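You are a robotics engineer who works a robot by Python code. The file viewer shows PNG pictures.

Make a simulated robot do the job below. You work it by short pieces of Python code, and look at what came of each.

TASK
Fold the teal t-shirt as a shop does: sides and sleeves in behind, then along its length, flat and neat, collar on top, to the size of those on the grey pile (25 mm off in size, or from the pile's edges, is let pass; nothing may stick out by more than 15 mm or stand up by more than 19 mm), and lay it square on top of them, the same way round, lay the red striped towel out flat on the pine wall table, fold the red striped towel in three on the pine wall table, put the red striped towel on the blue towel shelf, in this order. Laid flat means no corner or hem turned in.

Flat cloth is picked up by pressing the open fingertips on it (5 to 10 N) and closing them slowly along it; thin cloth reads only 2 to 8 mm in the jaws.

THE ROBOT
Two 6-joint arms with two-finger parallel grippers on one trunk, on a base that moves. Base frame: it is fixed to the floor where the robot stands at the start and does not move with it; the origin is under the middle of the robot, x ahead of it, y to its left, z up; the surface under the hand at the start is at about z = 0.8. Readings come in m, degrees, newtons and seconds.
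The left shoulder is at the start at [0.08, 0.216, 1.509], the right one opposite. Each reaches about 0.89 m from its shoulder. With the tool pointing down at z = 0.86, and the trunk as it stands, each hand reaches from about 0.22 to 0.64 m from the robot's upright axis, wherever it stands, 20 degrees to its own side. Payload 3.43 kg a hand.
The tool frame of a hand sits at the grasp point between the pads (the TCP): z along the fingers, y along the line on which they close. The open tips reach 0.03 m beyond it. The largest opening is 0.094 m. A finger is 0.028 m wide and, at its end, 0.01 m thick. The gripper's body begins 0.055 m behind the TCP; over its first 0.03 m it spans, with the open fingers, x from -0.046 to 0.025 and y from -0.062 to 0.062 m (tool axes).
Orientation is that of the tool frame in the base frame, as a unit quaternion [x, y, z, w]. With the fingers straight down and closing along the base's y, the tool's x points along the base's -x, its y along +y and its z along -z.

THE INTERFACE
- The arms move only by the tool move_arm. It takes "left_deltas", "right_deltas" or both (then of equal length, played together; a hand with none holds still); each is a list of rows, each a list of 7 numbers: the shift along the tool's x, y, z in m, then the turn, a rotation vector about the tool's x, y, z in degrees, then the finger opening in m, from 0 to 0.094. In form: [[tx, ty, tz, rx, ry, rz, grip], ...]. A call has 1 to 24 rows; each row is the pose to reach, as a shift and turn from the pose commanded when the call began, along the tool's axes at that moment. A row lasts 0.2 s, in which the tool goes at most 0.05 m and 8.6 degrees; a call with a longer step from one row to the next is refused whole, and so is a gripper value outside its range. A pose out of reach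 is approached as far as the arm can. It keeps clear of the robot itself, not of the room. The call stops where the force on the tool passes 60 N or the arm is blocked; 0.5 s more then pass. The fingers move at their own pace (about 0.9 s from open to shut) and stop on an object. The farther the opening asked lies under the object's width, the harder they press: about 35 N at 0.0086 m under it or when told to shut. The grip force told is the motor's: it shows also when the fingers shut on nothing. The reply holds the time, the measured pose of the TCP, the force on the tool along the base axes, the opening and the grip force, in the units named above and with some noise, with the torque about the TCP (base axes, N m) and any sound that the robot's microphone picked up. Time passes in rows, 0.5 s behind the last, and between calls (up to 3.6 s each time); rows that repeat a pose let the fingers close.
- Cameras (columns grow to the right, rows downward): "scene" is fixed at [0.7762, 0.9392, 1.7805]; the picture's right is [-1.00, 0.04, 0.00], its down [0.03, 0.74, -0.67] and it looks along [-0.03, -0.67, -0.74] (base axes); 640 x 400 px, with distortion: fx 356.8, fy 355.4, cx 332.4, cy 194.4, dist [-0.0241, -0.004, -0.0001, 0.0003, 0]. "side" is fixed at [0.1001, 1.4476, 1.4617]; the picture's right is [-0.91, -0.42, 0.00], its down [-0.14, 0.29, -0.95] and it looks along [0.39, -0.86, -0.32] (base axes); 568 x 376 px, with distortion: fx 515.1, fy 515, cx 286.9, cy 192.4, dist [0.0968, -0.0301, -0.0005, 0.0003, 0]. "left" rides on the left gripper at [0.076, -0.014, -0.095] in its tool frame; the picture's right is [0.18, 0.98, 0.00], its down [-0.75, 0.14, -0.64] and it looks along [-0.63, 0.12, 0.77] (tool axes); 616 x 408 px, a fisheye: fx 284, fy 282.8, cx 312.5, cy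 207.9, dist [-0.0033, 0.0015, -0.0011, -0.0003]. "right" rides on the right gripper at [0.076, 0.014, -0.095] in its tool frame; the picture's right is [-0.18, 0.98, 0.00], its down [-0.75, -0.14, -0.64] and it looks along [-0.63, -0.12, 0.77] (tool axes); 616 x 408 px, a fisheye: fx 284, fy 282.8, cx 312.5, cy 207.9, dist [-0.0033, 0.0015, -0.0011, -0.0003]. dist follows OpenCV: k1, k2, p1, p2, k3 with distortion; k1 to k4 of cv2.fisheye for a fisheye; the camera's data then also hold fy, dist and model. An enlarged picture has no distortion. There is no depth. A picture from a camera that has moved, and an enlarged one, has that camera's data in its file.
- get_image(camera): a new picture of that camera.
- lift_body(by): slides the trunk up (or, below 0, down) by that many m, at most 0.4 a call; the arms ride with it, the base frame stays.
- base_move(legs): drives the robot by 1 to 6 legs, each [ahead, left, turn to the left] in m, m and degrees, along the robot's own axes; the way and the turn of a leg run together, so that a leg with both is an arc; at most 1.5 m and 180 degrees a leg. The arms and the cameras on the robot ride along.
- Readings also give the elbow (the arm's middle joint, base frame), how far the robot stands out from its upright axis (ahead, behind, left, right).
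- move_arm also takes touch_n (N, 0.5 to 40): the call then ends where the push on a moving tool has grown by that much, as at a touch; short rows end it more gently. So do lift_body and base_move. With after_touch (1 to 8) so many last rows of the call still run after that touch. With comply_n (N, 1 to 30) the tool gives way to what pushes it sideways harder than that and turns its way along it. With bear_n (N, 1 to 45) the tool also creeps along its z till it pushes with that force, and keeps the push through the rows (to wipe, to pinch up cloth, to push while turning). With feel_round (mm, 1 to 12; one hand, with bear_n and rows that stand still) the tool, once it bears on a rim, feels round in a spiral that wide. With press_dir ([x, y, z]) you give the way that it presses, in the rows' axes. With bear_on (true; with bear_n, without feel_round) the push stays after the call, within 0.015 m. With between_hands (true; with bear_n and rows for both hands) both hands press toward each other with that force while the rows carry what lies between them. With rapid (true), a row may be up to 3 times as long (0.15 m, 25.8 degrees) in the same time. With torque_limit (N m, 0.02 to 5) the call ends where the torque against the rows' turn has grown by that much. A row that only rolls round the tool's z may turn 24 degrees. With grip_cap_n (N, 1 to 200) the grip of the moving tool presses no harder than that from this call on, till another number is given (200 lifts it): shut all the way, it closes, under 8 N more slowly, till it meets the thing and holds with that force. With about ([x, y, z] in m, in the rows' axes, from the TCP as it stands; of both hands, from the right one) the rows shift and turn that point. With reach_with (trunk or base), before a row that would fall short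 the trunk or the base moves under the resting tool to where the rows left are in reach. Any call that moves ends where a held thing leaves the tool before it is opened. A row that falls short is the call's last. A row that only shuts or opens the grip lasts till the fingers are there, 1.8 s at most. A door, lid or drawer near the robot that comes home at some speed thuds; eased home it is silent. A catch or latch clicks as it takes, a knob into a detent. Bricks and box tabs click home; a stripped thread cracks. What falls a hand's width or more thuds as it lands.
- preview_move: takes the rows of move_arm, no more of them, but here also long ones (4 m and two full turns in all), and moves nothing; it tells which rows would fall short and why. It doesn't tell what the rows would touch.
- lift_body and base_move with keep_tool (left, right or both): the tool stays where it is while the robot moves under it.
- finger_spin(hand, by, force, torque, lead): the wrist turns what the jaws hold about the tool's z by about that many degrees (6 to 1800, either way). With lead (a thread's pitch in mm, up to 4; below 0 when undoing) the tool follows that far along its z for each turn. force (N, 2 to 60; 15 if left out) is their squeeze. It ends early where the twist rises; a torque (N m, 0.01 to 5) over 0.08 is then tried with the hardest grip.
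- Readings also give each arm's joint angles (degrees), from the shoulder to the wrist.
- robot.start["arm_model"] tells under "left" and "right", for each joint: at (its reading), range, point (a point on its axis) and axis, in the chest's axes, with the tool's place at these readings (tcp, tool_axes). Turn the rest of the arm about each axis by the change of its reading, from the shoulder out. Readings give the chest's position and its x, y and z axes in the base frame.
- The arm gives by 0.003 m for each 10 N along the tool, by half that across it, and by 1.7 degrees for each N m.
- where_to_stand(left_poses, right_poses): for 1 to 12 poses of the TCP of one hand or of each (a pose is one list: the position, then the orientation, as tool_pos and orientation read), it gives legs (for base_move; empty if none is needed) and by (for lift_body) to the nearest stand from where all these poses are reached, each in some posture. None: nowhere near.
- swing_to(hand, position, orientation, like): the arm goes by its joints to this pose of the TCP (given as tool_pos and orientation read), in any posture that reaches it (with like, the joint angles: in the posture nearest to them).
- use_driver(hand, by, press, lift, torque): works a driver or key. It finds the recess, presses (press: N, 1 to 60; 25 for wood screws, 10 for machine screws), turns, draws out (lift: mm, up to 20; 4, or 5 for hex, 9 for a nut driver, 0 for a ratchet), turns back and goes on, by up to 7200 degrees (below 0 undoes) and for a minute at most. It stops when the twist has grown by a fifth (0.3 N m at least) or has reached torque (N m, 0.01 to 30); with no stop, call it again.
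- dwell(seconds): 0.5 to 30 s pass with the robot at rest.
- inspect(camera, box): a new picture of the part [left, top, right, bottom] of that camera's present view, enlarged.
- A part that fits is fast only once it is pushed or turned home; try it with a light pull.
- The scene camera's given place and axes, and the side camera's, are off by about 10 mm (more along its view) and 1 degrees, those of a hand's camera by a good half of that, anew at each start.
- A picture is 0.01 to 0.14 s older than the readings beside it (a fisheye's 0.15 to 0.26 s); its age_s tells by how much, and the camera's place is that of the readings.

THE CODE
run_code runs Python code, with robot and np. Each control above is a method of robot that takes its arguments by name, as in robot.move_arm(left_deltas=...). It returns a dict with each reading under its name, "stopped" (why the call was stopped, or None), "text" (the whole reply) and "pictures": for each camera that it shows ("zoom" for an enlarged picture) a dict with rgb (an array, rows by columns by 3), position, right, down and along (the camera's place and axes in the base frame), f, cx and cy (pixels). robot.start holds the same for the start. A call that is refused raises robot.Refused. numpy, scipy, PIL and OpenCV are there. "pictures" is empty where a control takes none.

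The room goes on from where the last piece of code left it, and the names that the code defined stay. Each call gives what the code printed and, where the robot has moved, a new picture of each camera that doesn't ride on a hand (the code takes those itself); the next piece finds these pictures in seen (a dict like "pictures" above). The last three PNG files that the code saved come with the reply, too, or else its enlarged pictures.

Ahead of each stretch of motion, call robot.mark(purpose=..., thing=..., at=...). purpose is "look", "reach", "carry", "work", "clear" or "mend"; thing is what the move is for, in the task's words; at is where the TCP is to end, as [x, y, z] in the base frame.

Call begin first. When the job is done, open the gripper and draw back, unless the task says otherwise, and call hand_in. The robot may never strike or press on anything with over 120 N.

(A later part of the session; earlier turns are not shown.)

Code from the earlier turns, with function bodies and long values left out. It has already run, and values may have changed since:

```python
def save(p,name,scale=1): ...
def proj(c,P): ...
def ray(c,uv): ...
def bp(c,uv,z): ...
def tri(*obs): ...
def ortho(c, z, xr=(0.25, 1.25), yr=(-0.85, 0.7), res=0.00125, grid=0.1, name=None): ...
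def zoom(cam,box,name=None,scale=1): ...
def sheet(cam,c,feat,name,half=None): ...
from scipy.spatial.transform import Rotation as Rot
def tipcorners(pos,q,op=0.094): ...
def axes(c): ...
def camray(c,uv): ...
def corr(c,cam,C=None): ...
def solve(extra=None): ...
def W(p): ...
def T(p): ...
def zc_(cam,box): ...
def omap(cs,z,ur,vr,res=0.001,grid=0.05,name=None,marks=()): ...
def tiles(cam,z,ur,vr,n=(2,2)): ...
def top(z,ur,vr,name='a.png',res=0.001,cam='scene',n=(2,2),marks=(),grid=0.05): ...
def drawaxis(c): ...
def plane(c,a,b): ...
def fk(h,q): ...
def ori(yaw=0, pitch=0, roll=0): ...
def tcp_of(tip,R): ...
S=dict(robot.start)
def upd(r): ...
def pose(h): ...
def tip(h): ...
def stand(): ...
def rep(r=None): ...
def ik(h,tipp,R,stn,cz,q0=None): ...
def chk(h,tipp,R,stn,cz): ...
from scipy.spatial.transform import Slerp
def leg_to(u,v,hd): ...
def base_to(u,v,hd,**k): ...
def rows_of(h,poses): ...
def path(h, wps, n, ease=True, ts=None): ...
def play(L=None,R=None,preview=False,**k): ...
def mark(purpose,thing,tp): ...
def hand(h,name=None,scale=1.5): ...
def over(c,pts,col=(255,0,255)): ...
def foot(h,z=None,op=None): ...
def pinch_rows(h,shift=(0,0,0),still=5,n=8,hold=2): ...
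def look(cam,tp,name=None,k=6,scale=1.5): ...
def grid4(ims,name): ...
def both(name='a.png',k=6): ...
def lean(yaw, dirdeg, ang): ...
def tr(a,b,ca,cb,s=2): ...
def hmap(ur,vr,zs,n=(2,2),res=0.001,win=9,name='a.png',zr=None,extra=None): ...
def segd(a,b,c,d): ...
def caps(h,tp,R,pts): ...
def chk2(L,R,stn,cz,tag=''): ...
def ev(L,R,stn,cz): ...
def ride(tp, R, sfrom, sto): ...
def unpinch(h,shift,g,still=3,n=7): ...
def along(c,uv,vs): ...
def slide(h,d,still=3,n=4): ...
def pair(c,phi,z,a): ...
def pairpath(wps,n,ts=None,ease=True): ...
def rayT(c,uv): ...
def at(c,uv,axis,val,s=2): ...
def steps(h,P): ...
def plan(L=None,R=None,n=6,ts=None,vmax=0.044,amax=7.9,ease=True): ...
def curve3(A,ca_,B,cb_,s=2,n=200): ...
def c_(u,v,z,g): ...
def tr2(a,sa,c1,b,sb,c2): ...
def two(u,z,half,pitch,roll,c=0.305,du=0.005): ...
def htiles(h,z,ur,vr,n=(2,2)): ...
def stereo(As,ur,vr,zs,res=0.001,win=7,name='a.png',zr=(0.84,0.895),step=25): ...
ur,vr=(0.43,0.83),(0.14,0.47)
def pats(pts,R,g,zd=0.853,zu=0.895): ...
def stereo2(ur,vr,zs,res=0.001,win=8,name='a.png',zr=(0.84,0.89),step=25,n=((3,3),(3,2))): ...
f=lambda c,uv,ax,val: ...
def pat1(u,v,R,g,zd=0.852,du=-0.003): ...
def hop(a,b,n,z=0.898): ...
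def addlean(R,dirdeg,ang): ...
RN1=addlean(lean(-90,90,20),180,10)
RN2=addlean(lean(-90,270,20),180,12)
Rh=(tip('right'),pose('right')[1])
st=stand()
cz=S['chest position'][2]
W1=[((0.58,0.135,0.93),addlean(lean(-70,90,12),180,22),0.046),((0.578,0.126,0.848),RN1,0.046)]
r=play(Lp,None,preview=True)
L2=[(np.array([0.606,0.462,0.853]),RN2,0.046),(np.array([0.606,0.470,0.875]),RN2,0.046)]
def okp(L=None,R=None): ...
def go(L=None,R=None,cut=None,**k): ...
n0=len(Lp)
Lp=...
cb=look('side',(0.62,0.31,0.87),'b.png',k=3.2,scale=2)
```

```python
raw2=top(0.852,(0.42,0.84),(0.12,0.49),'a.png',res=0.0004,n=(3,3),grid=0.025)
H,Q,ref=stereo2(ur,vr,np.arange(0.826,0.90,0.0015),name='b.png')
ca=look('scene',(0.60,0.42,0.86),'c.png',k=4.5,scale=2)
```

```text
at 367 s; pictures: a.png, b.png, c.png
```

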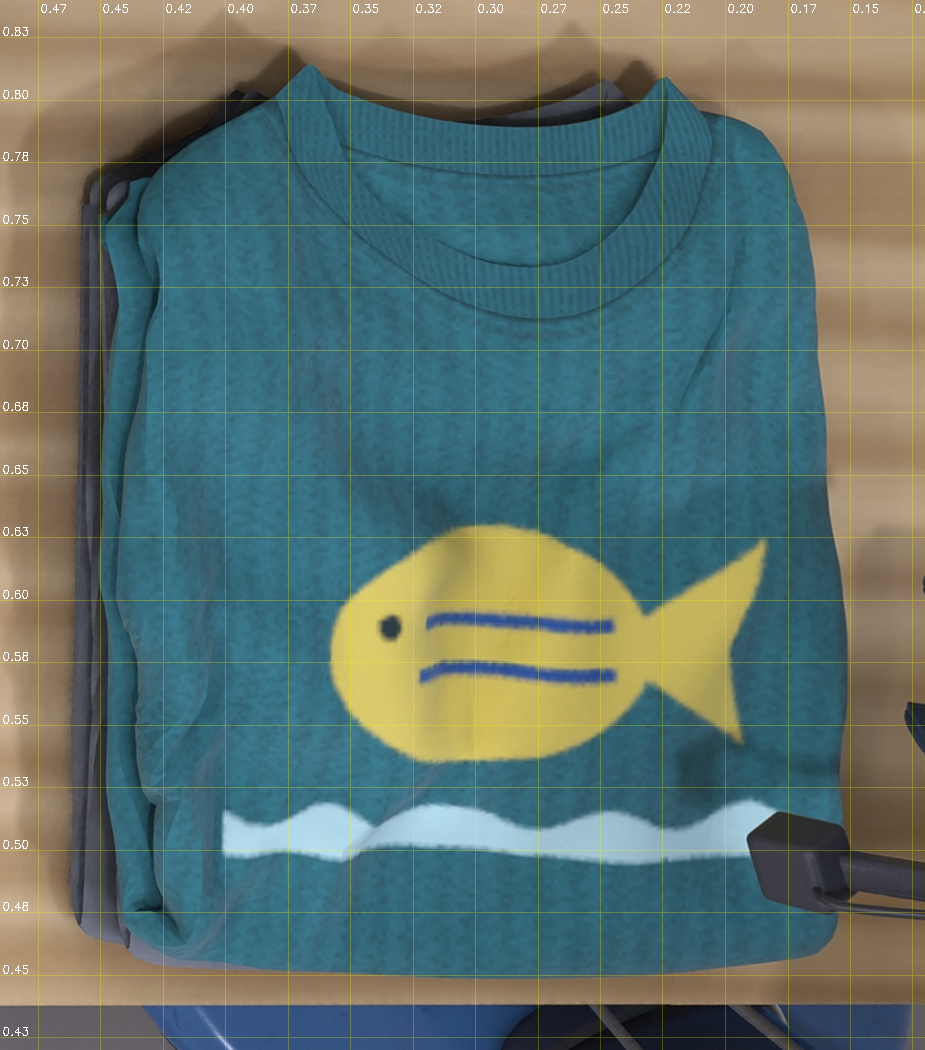

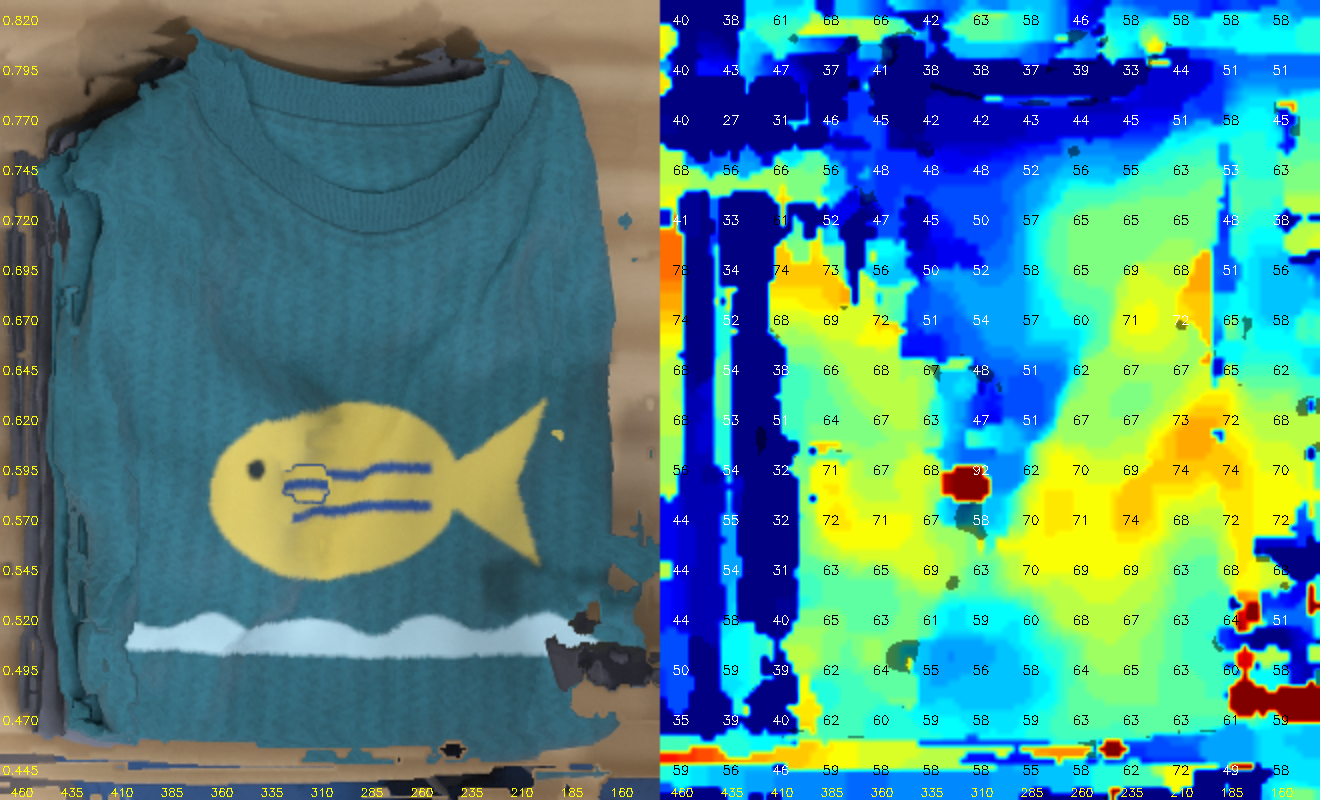

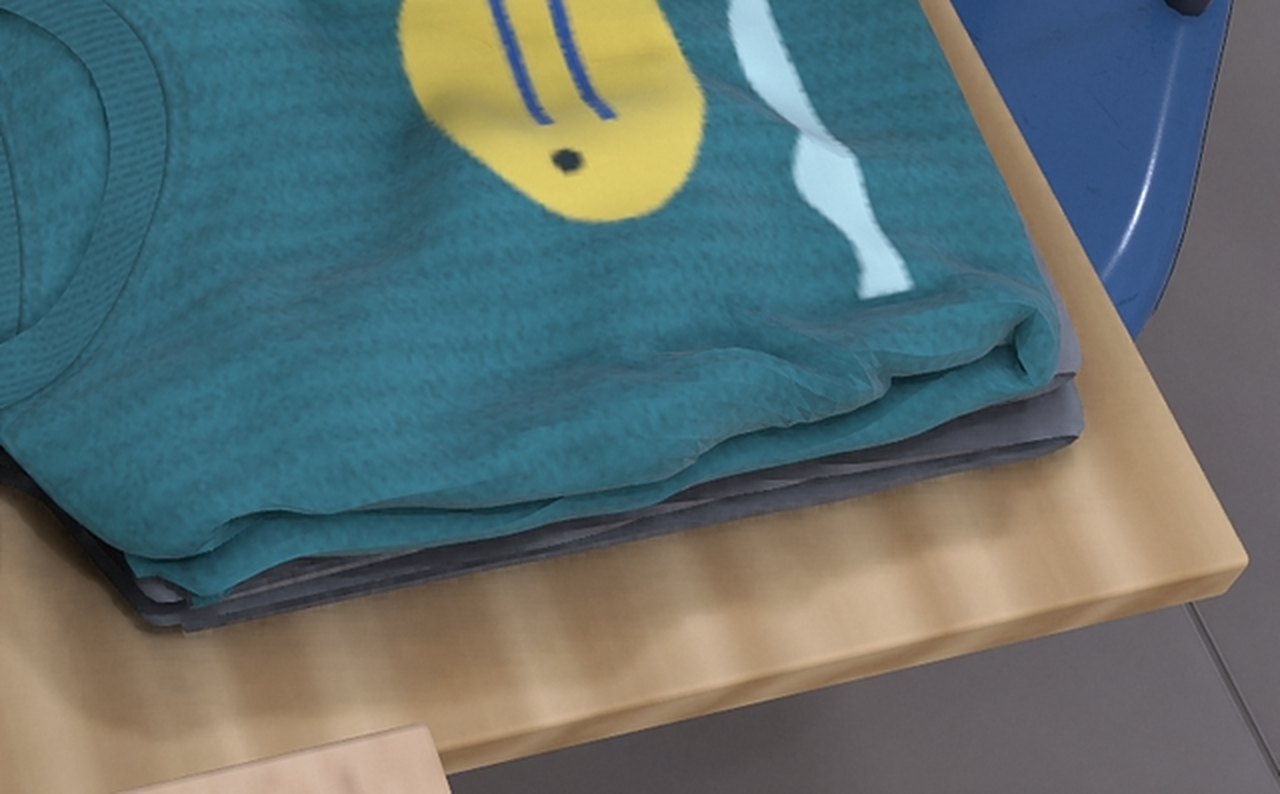

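```python
for uv in[(480,512),(520,511),(580,514),(620,522),(700,546),(760,565),(890,566),(185,510),(330,490)]:
    print(uv,[f(cb,uv,1,v) for v in(0.41,0.42,0.43)])
print(tr((765,362),(600,520),ca,cb),tr((1030,308),(908,572),ca,cb),tr((868,352),(750,566),ca,cb))
```

```text
(480, 512) [[0.6288, 0.41, 0.8687], [0.6261, 0.42, 0.8747], [0.6235, 0.43, 0.8807]]
(520, 511) [[0.6144, 0.41, 0.8712], [0.6119, 0.42, 0.8772], [0.6094, 0.43, 0.8831]]
(580, 514) [[0.593, 0.41, 0.8731], [0.5907, 0.42, 0.879], [0.5884, 0.43, 0.885]]
(620, 522) [[0.5788, 0.41, 0.872], [0.5767, 0.42, 0.8779], [0.5745, 0.43, 0.8839]]
(700, 546) [[0.5506, 0.41, 0.8667], [0.5487, 0.42, 0.8727], [0.5468, 0.43, 0.8787]]
(760, 565) [[0.5296, 0.41, 0.8623], [0.5279, 0.42, 0.8684], [0.5263, 0.43, 0.8745]]
(890, 566) [[0.4851, 0.41, 0.8686], [0.4839, 0.42, 0.8746], [0.4826, 0.43, 0.8806]]
(185, 510) [[0.7381, 0.41, 0.8539], [0.7343, 0.42, 0.86], [0.7305, 0.43, 0.8661]]
(330, 490) [[0.6835, 0.41, 0.8697], [0.6803, 0.42, 0.8757], [0.6771, 0.43, 0.8816]]
(array([0.5757, 0.4339, 0.8904]), [0.0058, 0.0058]) (array([0.477 , 0.4258, 0.8767]), [0.0001, 0.0001]) (array([0.5301, 0.4264, 0.8715]), [0.0001, 0.0001])
at 367 s; pictures: none, as the robot has not moved
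```

```python
mark('work','teal t-shirt',(0.59,0.416,0.85))
RP=lean(-90,205,14)
def patv(u,v,g,zd=0.850,dv=-0.003,R=RP):
    return [(np.array([u,v,zd+0.016]),R,g),(np.array([u,v+dv/2,zd+0.002]),R,g),(np.array([u,v+dv,zd]),R,g),(np.array([u,v+dv,zd]),R,g),(np.array([u,v+dv,zd+0.03]),R,g)]
Lp,_=plan([((0.58,0.125,0.90),addlean(lean(-90,90,14),180,22),0.04),((0.52,0.29,0.915),lean(-90,185,27),0.02),((0.481,0.424,0.895),RP,0.008)],None,n=10)
Lp+=patv(0.481,0.424,0.008,0.849);n0=len(Lp)
Lp+=hop(Lp[-1],(0.592,0.419,RP,0.016),3,0.897)+patv(0.592,0.419,0.016,0.851)
Lp+=hop(Lp[-1],(0.685,0.410,RP,0.016),3,0.897)+patv(0.685,0.410,0.016,0.851)
print(n0,len(Lp))
r=go(Lp,None,cut=[n0,len(Lp)])
if r:
    mark('carry','red striped towel',(0.58,-0.40,0.84))
    WR=[((0.90,-0.29,0.85),lean(45,215,18),0),((0.74,-0.37,0.855),lean(65,200,22),0),((0.57,-0.42,0.855),lean(75,190,25),0)]
    WL=[((0.68,0.39,0.92),lean(-85,200,16),0.02),((0.66,0.20,0.95),lean(-70,190,24),0.03),((0.68,0.03,0.95),lean(-55,180,24),0.036)]
    Lp,Rp=plan(WL,WR,n=14,ts=[0.25,0.62,1])
    for i in (3,8,len(Lp)-1): chk2(Lp[i],Rp[i],stand(),1.2945)
    okp(Lp,Rp)
cb=look('side',(0.62,0.31,0.87),'b.png',k=3.2,scale=2)
```

```text
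19 35
left hand would fall short: row 8, 9, 10, 14 (row 8: joint 5 at its end (1 is at the shoulder); short by 0.01 m and 1.0 degrees; another posture of the arm reaches the last pose; with reach_with the robot looks for a place from which the rows are in reach)
at 367 s; pictures: scene, side, b.png
```

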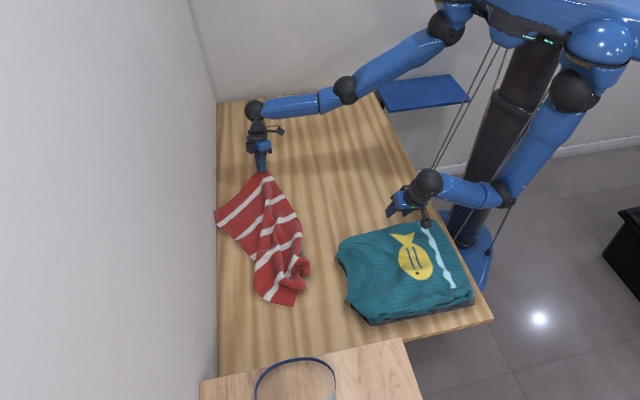

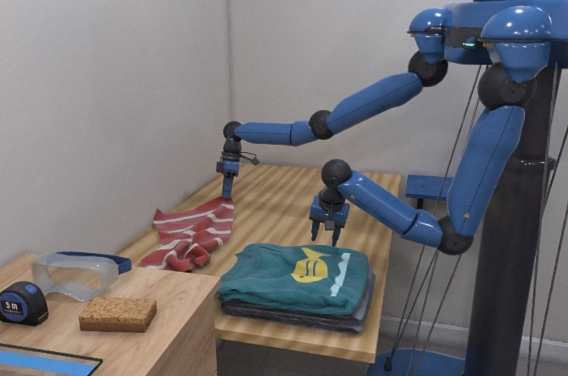

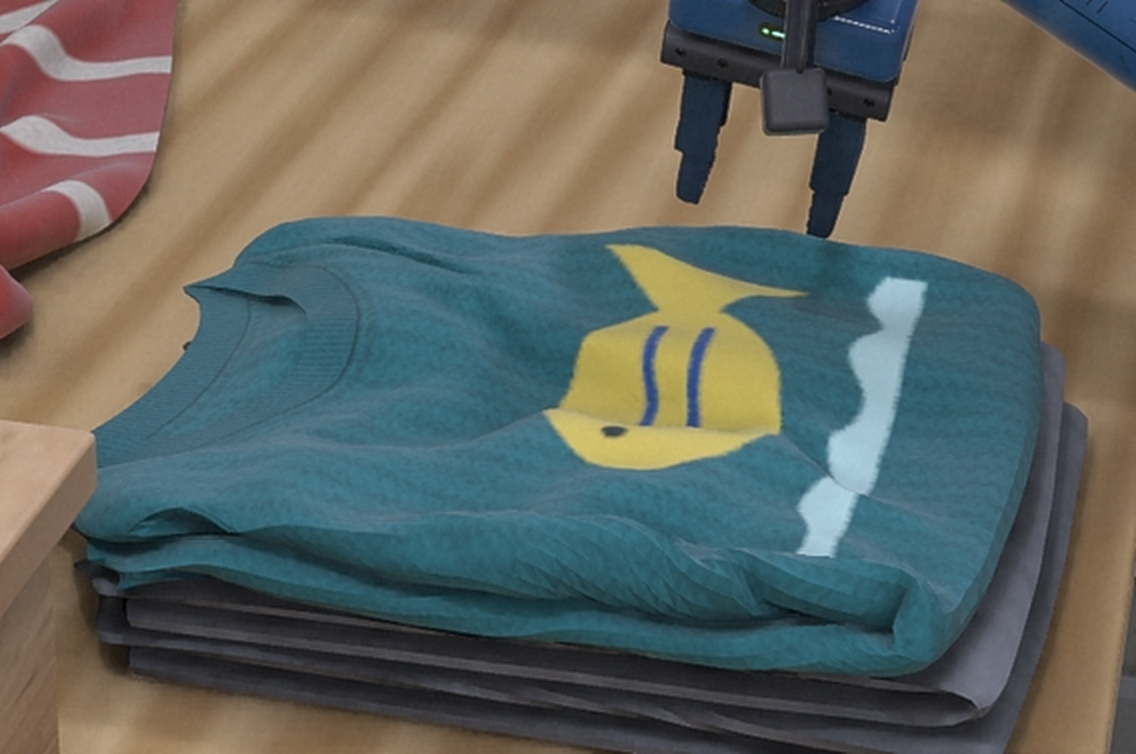

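```python
RP1=lean(-85,220,23)
Lp,_=plan([((0.58,0.125,0.90),addlean(lean(-90,90,14),180,22),0.04),((0.53,0.29,0.912),lean(-88,190,29),0.02),((0.481,0.425,0.893),RP1,0.008)],None,n=10)
Lp+=patv(0.483,0.427,0.008,0.852,R=RP1);n0=len(Lp)
h1=hop(Lp[-1],(0.592,0.419,RP,0.016),3,0.897);h1=[(p,Slerp([0,1],Rot.from_matrix([RP1,RP]))((i+1)/3).as_matrix(),g) for i,(p,R,g) in enumerate(h1)]
Lp+=h1+patv(0.592,0.419,0.016,0.852)
Lp+=hop(Lp[-1],(0.685,0.410,RP,0.016),3,0.897)+patv(0.685,0.410,0.016,0.852)
print(n0,len(Lp))
r=go(Lp,None,cut=[n0,len(Lp)])
if r:
    WR=[((0.90,-0.29,0.85),lean(45,215,18),0),((0.74,-0.37,0.855),lean(65,200,22),0),((0.57,-0.42,0.855),lean(75,190,25),0)]
    WL=[((0.68,0.39,0.92),lean(-85,200,16),0.02),((0.66,0.20,0.95),lean(-70,190,24),0.03),((0.68,0.03,0.95),lean(-55,180,24),0.036)]
    Lp,Rp=plan(WL,WR,n=14,ts=[0.25,0.62,1])
    for i in (3,8,len(Lp)-1): chk2(Lp[i],Rp[i],stand(),1.2945)
    okp(Lp,Rp)
cb=look('side',(0.62,0.31,0.87),'b.png',k=3.2,scale=2)
```

```text
19 35
every row is in reach
left tip [0.4833 0.4233 0.8813] z [ 0.3   0.25 -0.92] open 0.0073 gf 0.0 F [-0.7, 2.2, 0.8] q [20.2, -0.8, 0.0, 128.8, 1.0, -104.9, -126.9]
right tip [ 0.9933 -0.2131  0.8313] z [ 0.08  0.24 -0.97] open 0.0034 gf 7.8 F [-0.3, 0.8, 1.1] q [24.7, 52.7, 0.0, 35.9, 14.1, -84.9, -32.5]
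stand [ 0.194 -0.069 22.3  ] chest z 1.2945 t 371.5
left tip [0.6844 0.4077 0.8817] z [ 0.22  0.1  -0.97] open 0.0164 gf 0.1 F [1.5, 1.3, 1.4] q [4.6, 28.0, 0.0, 90.3, 0.3, -104.4, -116.5]
right tip [ 0.9931 -0.2133  0.8316] z [ 0.08  0.24 -0.97] open 0.0034 gf 7.8 F [-0.1, 0.1, 0.6] q [24.7, 52.7, 0.0, 35.9, 14.1, -84.9, -32.5]
stand [ 0.194 -0.069 22.3  ] chest z 1.2945 t 375.3
 err 0.0 0.0 gap 0.301 (0, 0) [   4   28   95    1 -108 -112] [ 30  33  74  13 -98 -44] elb z 0.99 1.01
 err 0.0 0.0 gap 0.301 (0, 0) [  -7   21  114    1 -114  -91] [  42   13  107   14 -105  -71] elb z 0.97 0.95
 err 0.0 0.0 gap 0.172 (0, 0) [ -40   21  113   -8 -111  -41] [  81  -15  136   25 -110 -123] elb z 0.97 0.93
right hand would fall short: row 18, 19 (row 18: the arm would meet the robot's body; short by 0.004 m and 0.0 degrees; no clear posture reaches the last pose from here; it does with the base 0.0 m ahead and 0.1 to the left; it does with the tool turned by [-9.0, 12.0, -2.0] degrees about the base axes; with reach_with the robot looks for a place from which the rows are in reach)
at 375 s; pictures: scene, side, b.png
```

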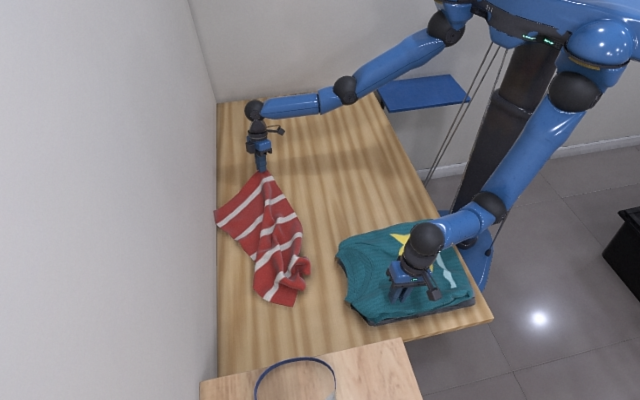

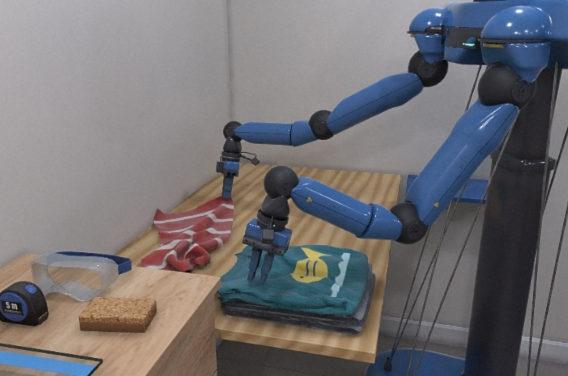

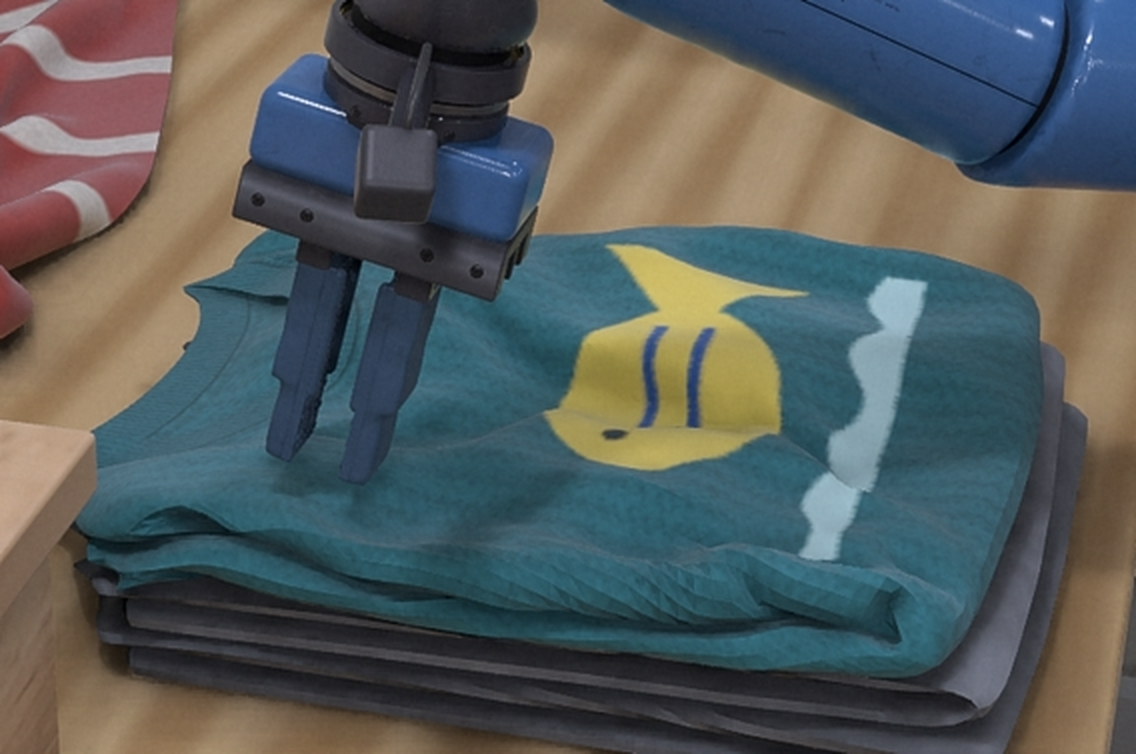

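```python
mark('carry','red striped towel',(0.63,-0.37,0.855))
WR=[((0.91,-0.275,0.848),lean(42,215,18),0),((0.77,-0.335,0.853),lean(58,200,20),0),((0.63,-0.37,0.853),lean(65,185,24),0)]
WL=[((0.68,0.39,0.92),lean(-85,200,16),0.02),((0.67,0.24,0.95),lean(-75,190,24),0.03),((0.68,0.12,0.95),lean(-70,180,24),0.036)]
Lp,Rp=plan(WL,WR,n=14,ts=[0.25,0.62,1])
chk2(Lp[-1],Rp[-1],stand(),1.2945)
r=go(Lp,Rp)
top(0.805,(0.42,1.17),(-0.50,0.50),'a.png',res=0.001)
```

```text
err 0.0 0.0 gap 0.221 (0, 0) [ -28   19  117   -3 -112  -66] [  59  -15  136   16 -102  -96] elb z 0.96 0.94
right hand would fall short: row 15 (row 15: the arm would meet the robot's body; short by 0.015 m and 1.0 degrees; the last pose is in reach with the trunk moved by -0.05 m; with reach_with the robot looks for a place from which the rows are in reach)
at 375 s; pictures: scene, side, a.png
```

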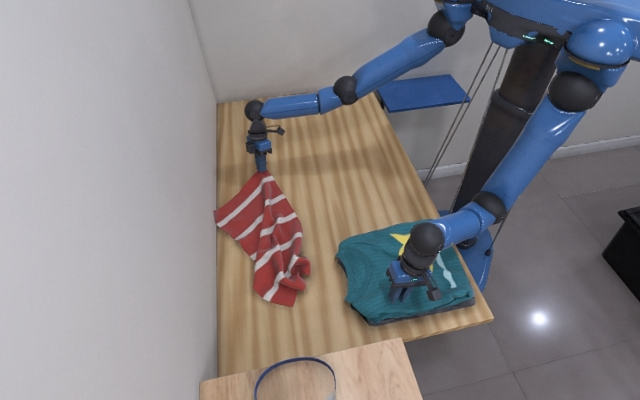

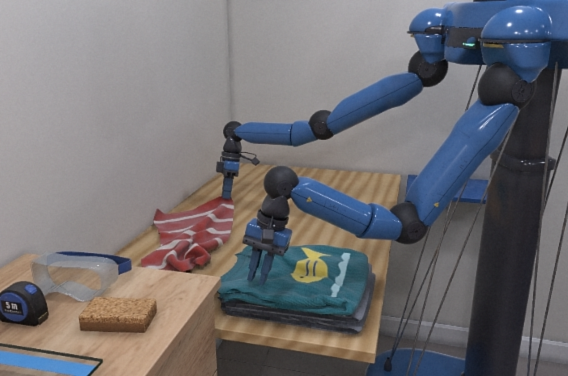

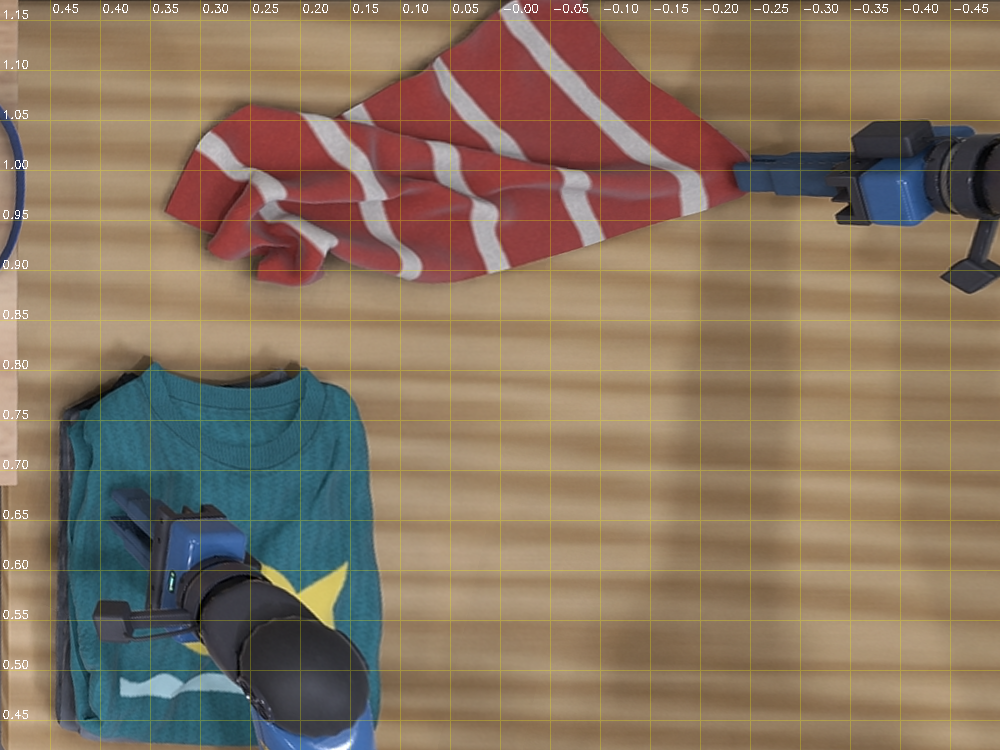

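```python
WR=[((0.91,-0.275,0.848),lean(33,215,17),0),((0.78,-0.335,0.85),lean(33,205,19),0),((0.66,-0.375,0.85),lean(33,195,21),0)]
Lp,Rp=plan(WL,WR,n=13,ts=[0.25,0.62,1])
r=go(Lp,Rp)
top(0.805,(0.42,1.17),(-0.50,0.50),'a.png',res=0.001)
```

```text
every row is in reach
left tip [0.6809 0.1193 0.9498] z [ 0.41  0.   -0.91] open 0.0355 gf 0.1 F [0.6, 2.2, 1.3] q [-27.9, 18.9, 0.0, 116.7, -2.6, -111.9, -65.8]
right tip [ 0.6605 -0.374   0.8501] z [ 0.35  0.1  -0.93] open 0.0034 gf 8.0 F [2.6, 1.1, 0.7] q [56.3, -7.2, 0.0, 129.7, 16.7, -107.9, -60.1]
stand [ 0.194 -0.069 22.3  ] chest z 1.2945 t 378.8
at 379 s; pictures: scene, side, a.png
```

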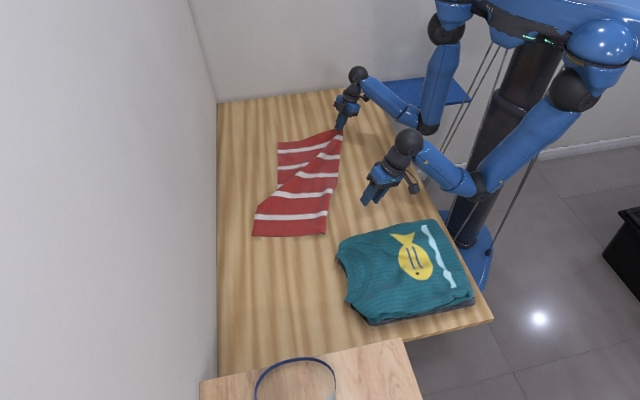

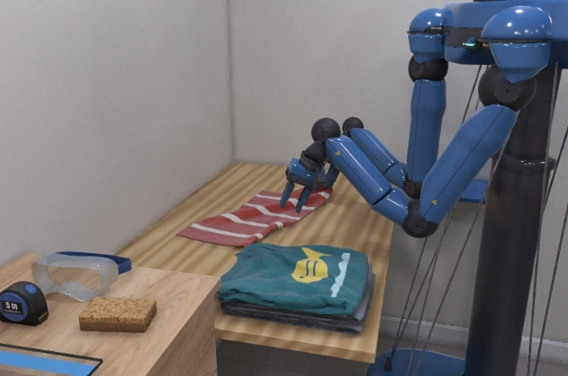

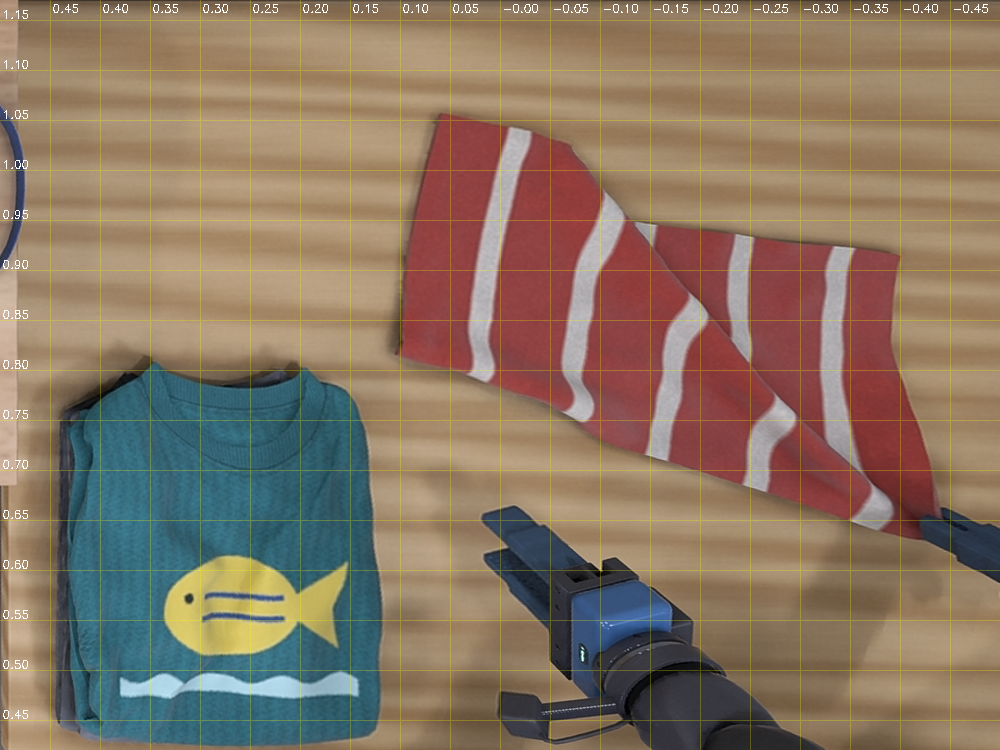

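```python
r=base_to(0.19,-0.22,-15,keep_tool='both')
mark('reach','red striped towel',(0.79,-0.40,0.81))
WR=[((0.60,-0.40,0.848),lean(22,205,22),0),((0.54,-0.425,0.845),lean(12,212,26),0)]
WL=[((0.73,-0.10,0.95),lean(-120,165,20),0.036),((0.785,-0.35,0.92),lean(-175,165,10),0.036)]
Lp,Rp=plan(WL,WR,n=12,ts=[0.5,1])
chk2(Lp[-1],Rp[-1],stand(),1.2945)
r=go(Lp,Rp)
top(0.805,(0.42,1.10),(-0.55,0.20),'a.png',res=0.0009);cl=hand('left','b.png')
```

```text
left tip [0.6802 0.1201 0.9498] z [ 0.4   0.   -0.92] open 0.0355 gf 0.0 F [-0.1, 0.0, 1.9] q [-11.7, 12.7, 0.0, 126.5, 0.1, -115.4, -70.4]
right tip [ 0.6605 -0.3747  0.8501] z [ 0.35  0.1  -0.93] open 0.0034 gf 8.0 F [1.3, -0.4, -0.3] q [32.2, -8.6, 0.0, 131.1, 12.5, -104.8, -48.0]
stand [ 0.202 -0.114 12.4  ] chest z 1.2945 t 381.3
 err 157.1 0.0 gap 0.175 (0, 0) [-43  68  14  25 -65 172] [  66  -19  137   28 -113  -53] elb z 1.19 0.94
left hand would fall short: row 18 (row 18: the arm is stretched; short by 0.016 m and 3.0 degrees; no clear posture reaches the last pose from here; it does with the base 0.0 m ahead and -0.1 to the left; it does with the tool turned by [-15.0, -26.0, -2.0] degrees about the base axes; with reach_with the robot looks for a place from which the rows are in reach)
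right hand would fall short: row 9, 10, 11, 12, 13, 14, 15, 16, 17, 18 (row 9: the arm would meet the robot's body; short by 0.009 m and 2.0 degrees; no clear posture reaches the last pose from here; it does with the base -0.071 m ahead and 0.071 to the left; with reach_with the robot looks for a place from which the rows are in reach)
at 381 s; pictures: scene, side, a.png, b.png
```

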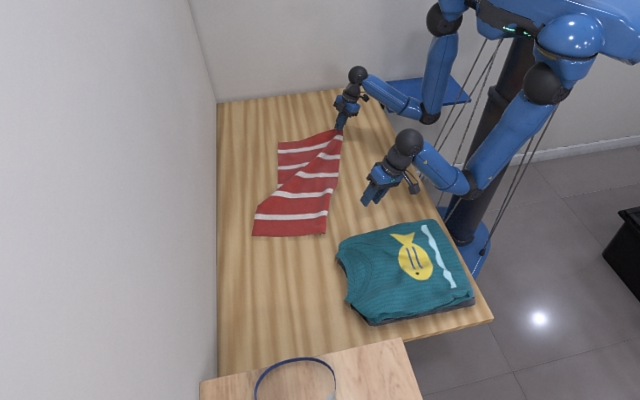

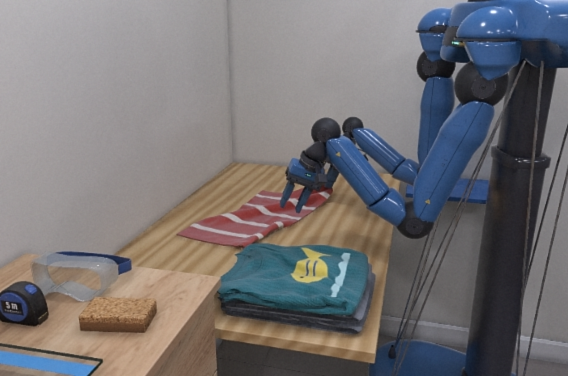

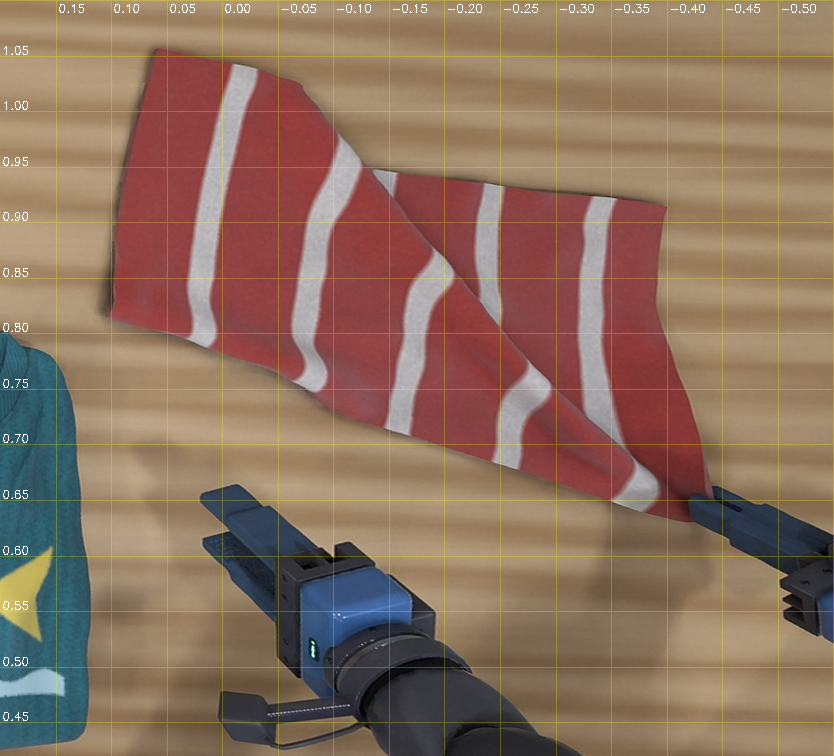

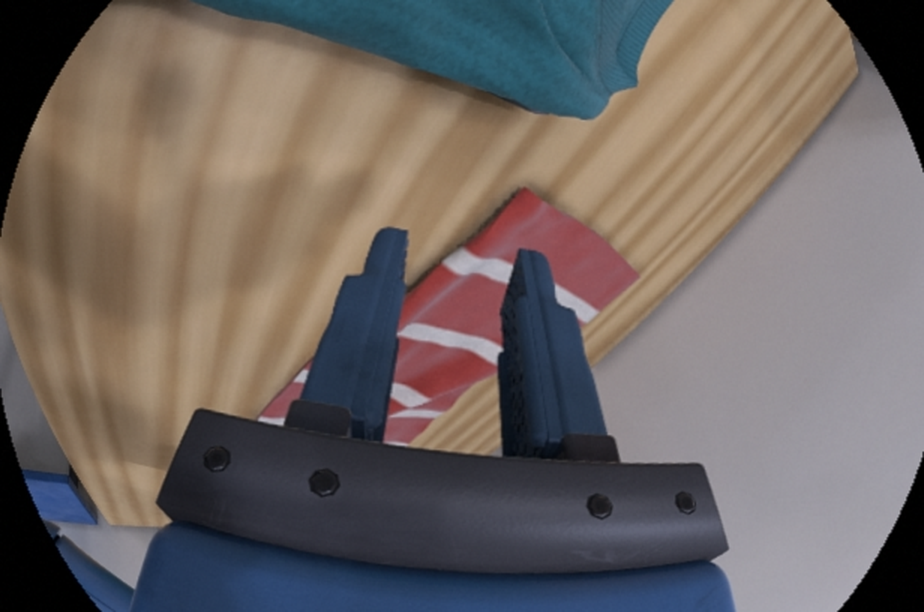

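```python
sto=(0.185,-0.22,-15)
Lr=ride(tip('left'),pose('left')[1],stand(),sto);chk2(Lr,(tip('right'),pose('right')[1]),sto,1.2945)
r=base_to(*sto,keep_tool='right')
WR=[((0.60,-0.40,0.848),lean(22,205,22),0),((0.545,-0.425,0.845),lean(12,212,26),0)]
WL=[((0.75,-0.27,0.945),lean(-135,165,18),0.036),((0.785,-0.35,0.92),lean(-172,165,10),0.036)]
Lp,Rp=plan(WL,WR,n=9,ts=[0.5,1])
chk2(Lp[-1],Rp[-1],stand(),1.2945)
r=go(Lp,Rp)
top(0.805,(0.42,1.10),(-0.55,0.20),'a.png',res=0.0009);cl=hand('left','b.png')
```

```text
err 0.8 0.0 gap 0.101 (3, 3) [ -12   13  126    0 -115  -71] [ -23    8  113    3 -100  -24] elb z 0.95 0.94
left tip [ 0.7165 -0.2327  0.95  ] z [ 0.36 -0.18 -0.91] open 0.0355 gf 0.0 F [1.0, 1.6, 2.2] q [-11.7, 12.7, 0.0, 126.5, 0.1, -115.4, -70.4]
right tip [ 0.6611 -0.3753  0.8507] z [ 0.34  0.1  -0.93] open 0.0034 gf 7.0 F [0.5, -0.9, -0.3] q [-22.6, 7.8, 0.0, 112.8, 3.2, -99.9, -24.7]
stand [  0.186  -0.216 -15.3  ] chest z 1.2945 t 385.8
 err 0.0 0.0 gap 0.153 (1, 3) [ -21   35   87   -4 -112 -138] [ -8 -12 132  16 -98 -14] elb z 1.02 0.93
left hand would fall short: row 3, 4, 5, 6, 7, 8, 9 (row 3: joint 5 at its end (1 is at the shoulder); short by 0.006 m and 6.0 degrees; another posture of the arm reaches the last pose; with reach_with the robot looks for a place from which the rows are in reach)
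at 386 s; pictures: scene, side, a.png, b.png
```

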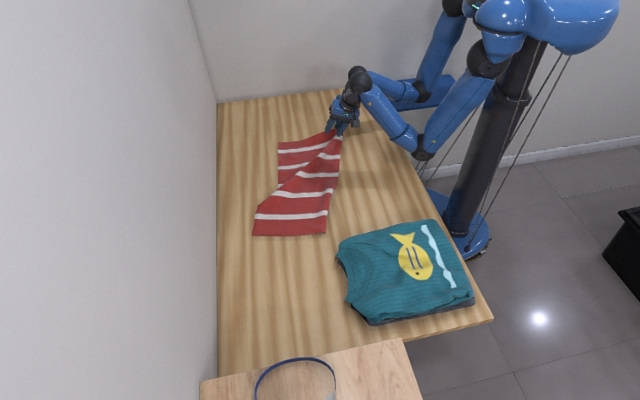

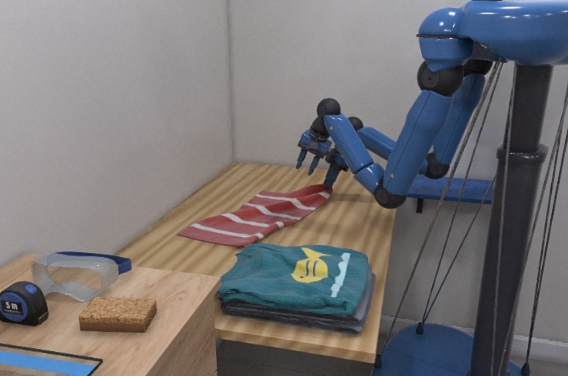

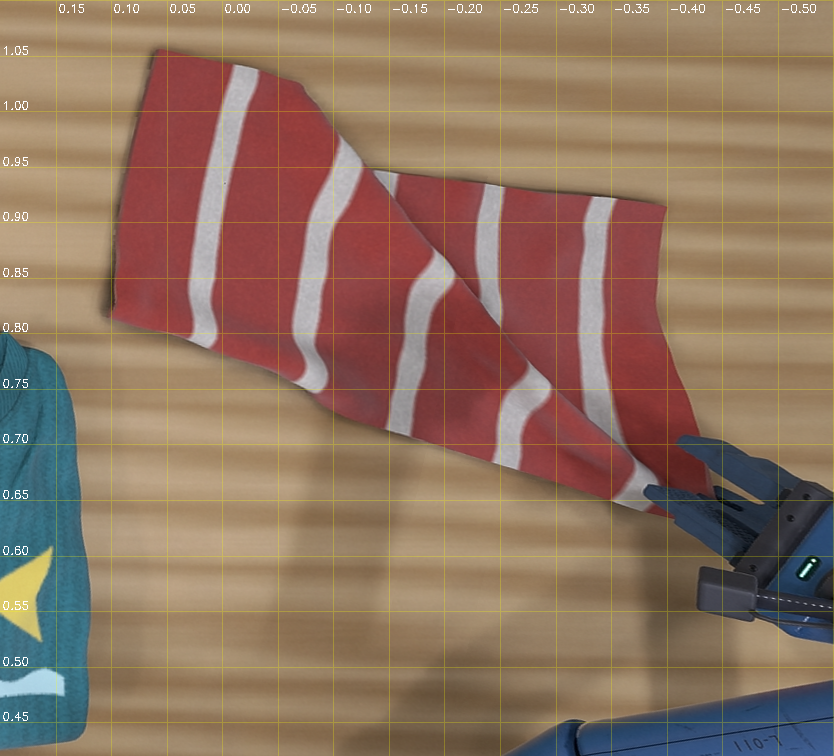

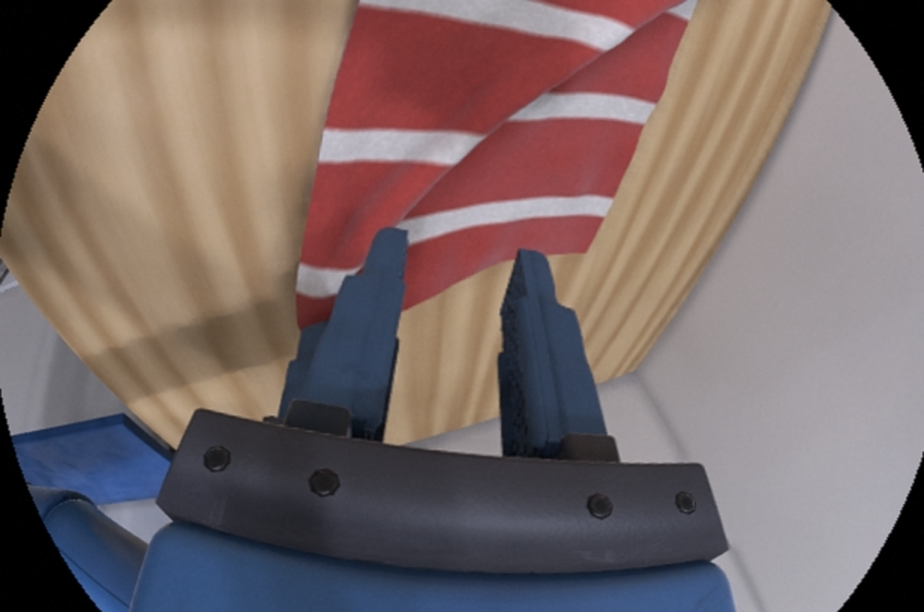

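```python
WR=[((0.60,-0.40,0.848),lean(22,205,22),0),((0.545,-0.425,0.845),lean(12,212,26),0)]
WL=[((0.76,-0.29,0.915),lean(-135,155,21),0.036),((0.79,-0.375,0.875),lean(-175,165,10),0.036)]
Lp,Rp=plan(WL,WR,n=9,ts=[0.5,1])
for i in(3,6,len(Lp)-1): chk2(Lp[i],Rp[i],stand(),1.2945)
r=go(Lp,Rp)
top(0.805,(0.42,1.10),(-0.55,0.20),'a.png',res=0.0009);cl=hand('left','b.png')
```

```text
err 0.0 0.0 gap 0.113 (3, 3) [ -14   16  118   -1 -112  -87] [ -20    3  118    6 -101  -21] elb z 0.96 0.93
 err 0.0 0.0 gap 0.136 (1, 3) [ -16   20  109   -3 -108 -104] [ -17   -2  123    9 -101  -17] elb z 0.97 0.93
 err 0.0 0.0 gap 0.136 (1, 3) [ -23   35   77   -4 -103 -138] [ -8 -12 132  16 -98 -14] elb z 1.02 0.93
every row is in reach
left tip [ 0.7895 -0.3749  0.8748] z [ 0.16 -0.04 -0.99] open 0.0355 gf 0.1 F [0.1, 1.3, 2.5] q [-22.5, 35.0, 0.0, 77.6, -3.9, -103.5, -138.5]
right tip [ 0.5452 -0.4247  0.8451] z [ 0.37  0.23 -0.9 ] open 0.0034 gf 7.7 F [1.5, 0.6, 0.2] q [-8.0, -12.2, 0.0, 131.7, 16.2, -98.5, -13.7]
stand [  0.186  -0.216 -15.3  ] chest z 1.2945 t 389.0
at 389 s; pictures: scene, side, a.png, b.png
```

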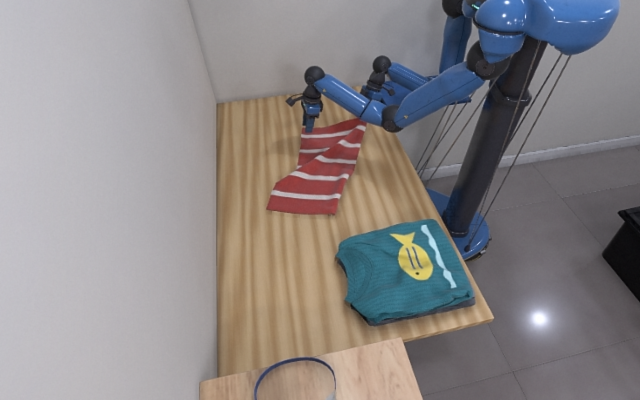

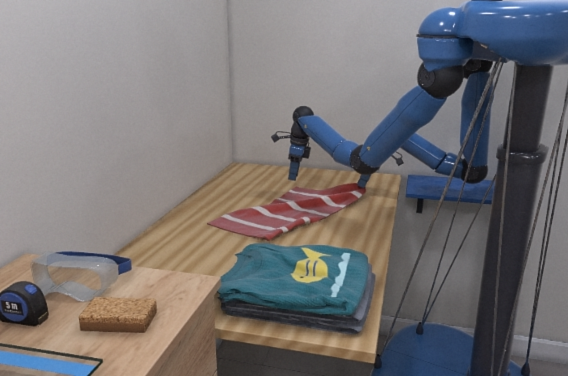

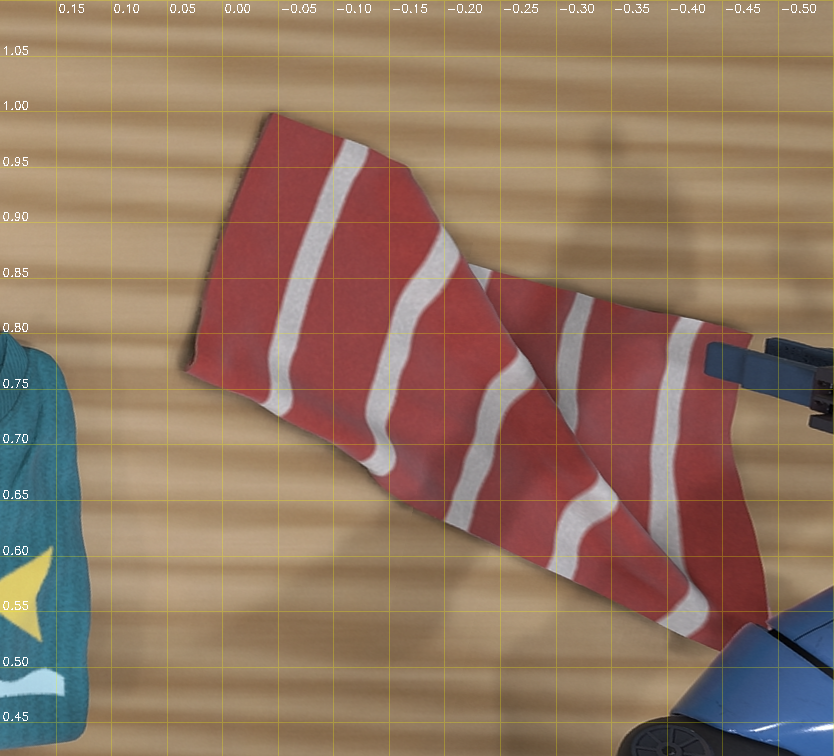

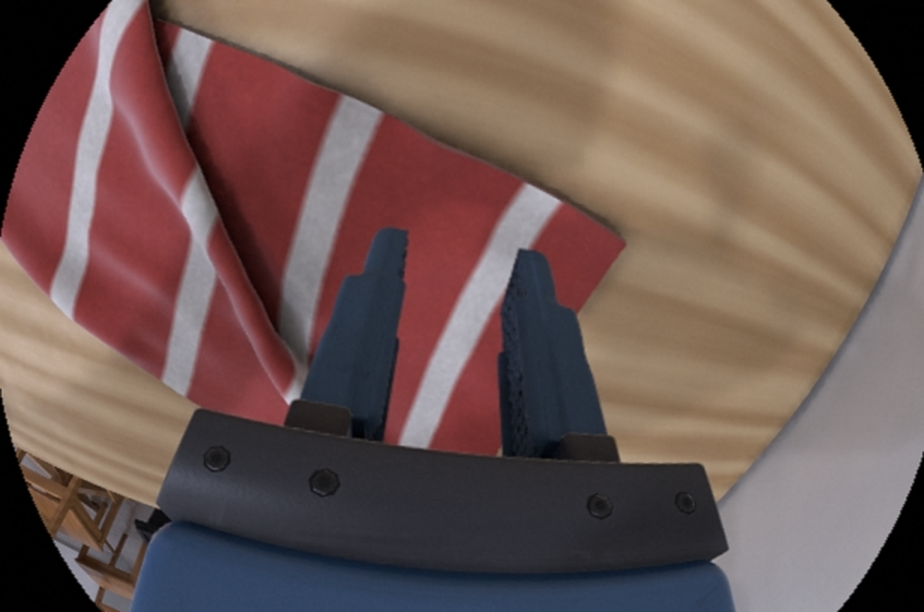

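```python
cB=T(bp(cl,np.array((627,243))/1.5,0.804));e1=T(bp(cl,np.array((582,310))/1.5,0.804));print(cB,e1)
d=(e1-cB)[:2];d/=np.linalg.norm(d);ang=np.degrees(np.arctan2(d[1],d[0]));print(ang);nrm=np.array([d[1],-d[0]])
g=np.r_[cB[:2]+0.019*d+0.006*nrm,0.808];print(g,nrm)
RB=addlean(lean(ang-360,ang,9),ang+90,4)
chk2((g,RB),(tip('right'),pose('right')[1]),stand(),1.2945)
mark('reach','red striped towel',g)
Lp,_=plan([(g+[0,0.008,0.03],RB,0.036),(g,RB,0.036)],None,n=7)
if go(Lp,None):
    r=play(pinch_rows('left',np.r_[0.012*nrm,0],still=4),None,bear_n=9)
grid4([hand('left')['rgb'],look('scene',(0.76,-0.45,0.82),k=6)['rgb'],zc_('left',[230,60,410,230])['rgb'][100:508],hand('right')['rgb']],'a.png')
```

```text
[ 0.79525139 -0.47825414  0.804     ] [ 0.74764591 -0.46852433  0.804     ]
168.44873147400014
[ 0.77783768 -0.46857102  0.808     ] [0.2002447  0.97974592]
 err 0.0 0.0 gap 0.091 (1, 3) [ -32   49   40   -8  -84 -144] [ -8 -12 132  16 -99 -14] elb z 1.08 0.93
every row is in reach
left tip [ 0.7781 -0.4688  0.8081] z [ 0.17  0.03 -0.99] open 0.0355 gf 0.0 F [1.2, 1.6, 2.4] q [-31.5, 48.2, 0.0, 41.2, -8.3, -84.1, -144.7]
right tip [ 0.5451 -0.4246  0.845 ] z [ 0.37  0.23 -0.9 ] open 0.0034 gf 7.5 F [1.7, 0.9, -0.2] q [-8.0, -12.2, 0.0, 131.7, 16.2, -98.5, -13.7]
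stand [  0.185  -0.216 -15.3  ] chest z 1.2945 t 390.8
left tip [ 0.7821 -0.4589  0.8058] z [ 0.18  0.03 -0.98] open 0.0069 gf 13.5 F [1.3, -0.6, 9.5] q [-30.6, 46.4, 0.0, 44.1, -8.4, -84.4, -145.5]
right tip [ 0.5444 -0.4245  0.8454] z [ 0.37  0.23 -0.9 ] open 0.0034 gf 7.2 F [1.8, 0.6, -0.1] q [-8.0, -12.2, 0.0, 131.7, 16.2, -98.5, -13.7]
stand [  0.186  -0.216 -15.3  ] chest z 1.2946 t 393.9
at 394 s; pictures: scene, side, a.png
```

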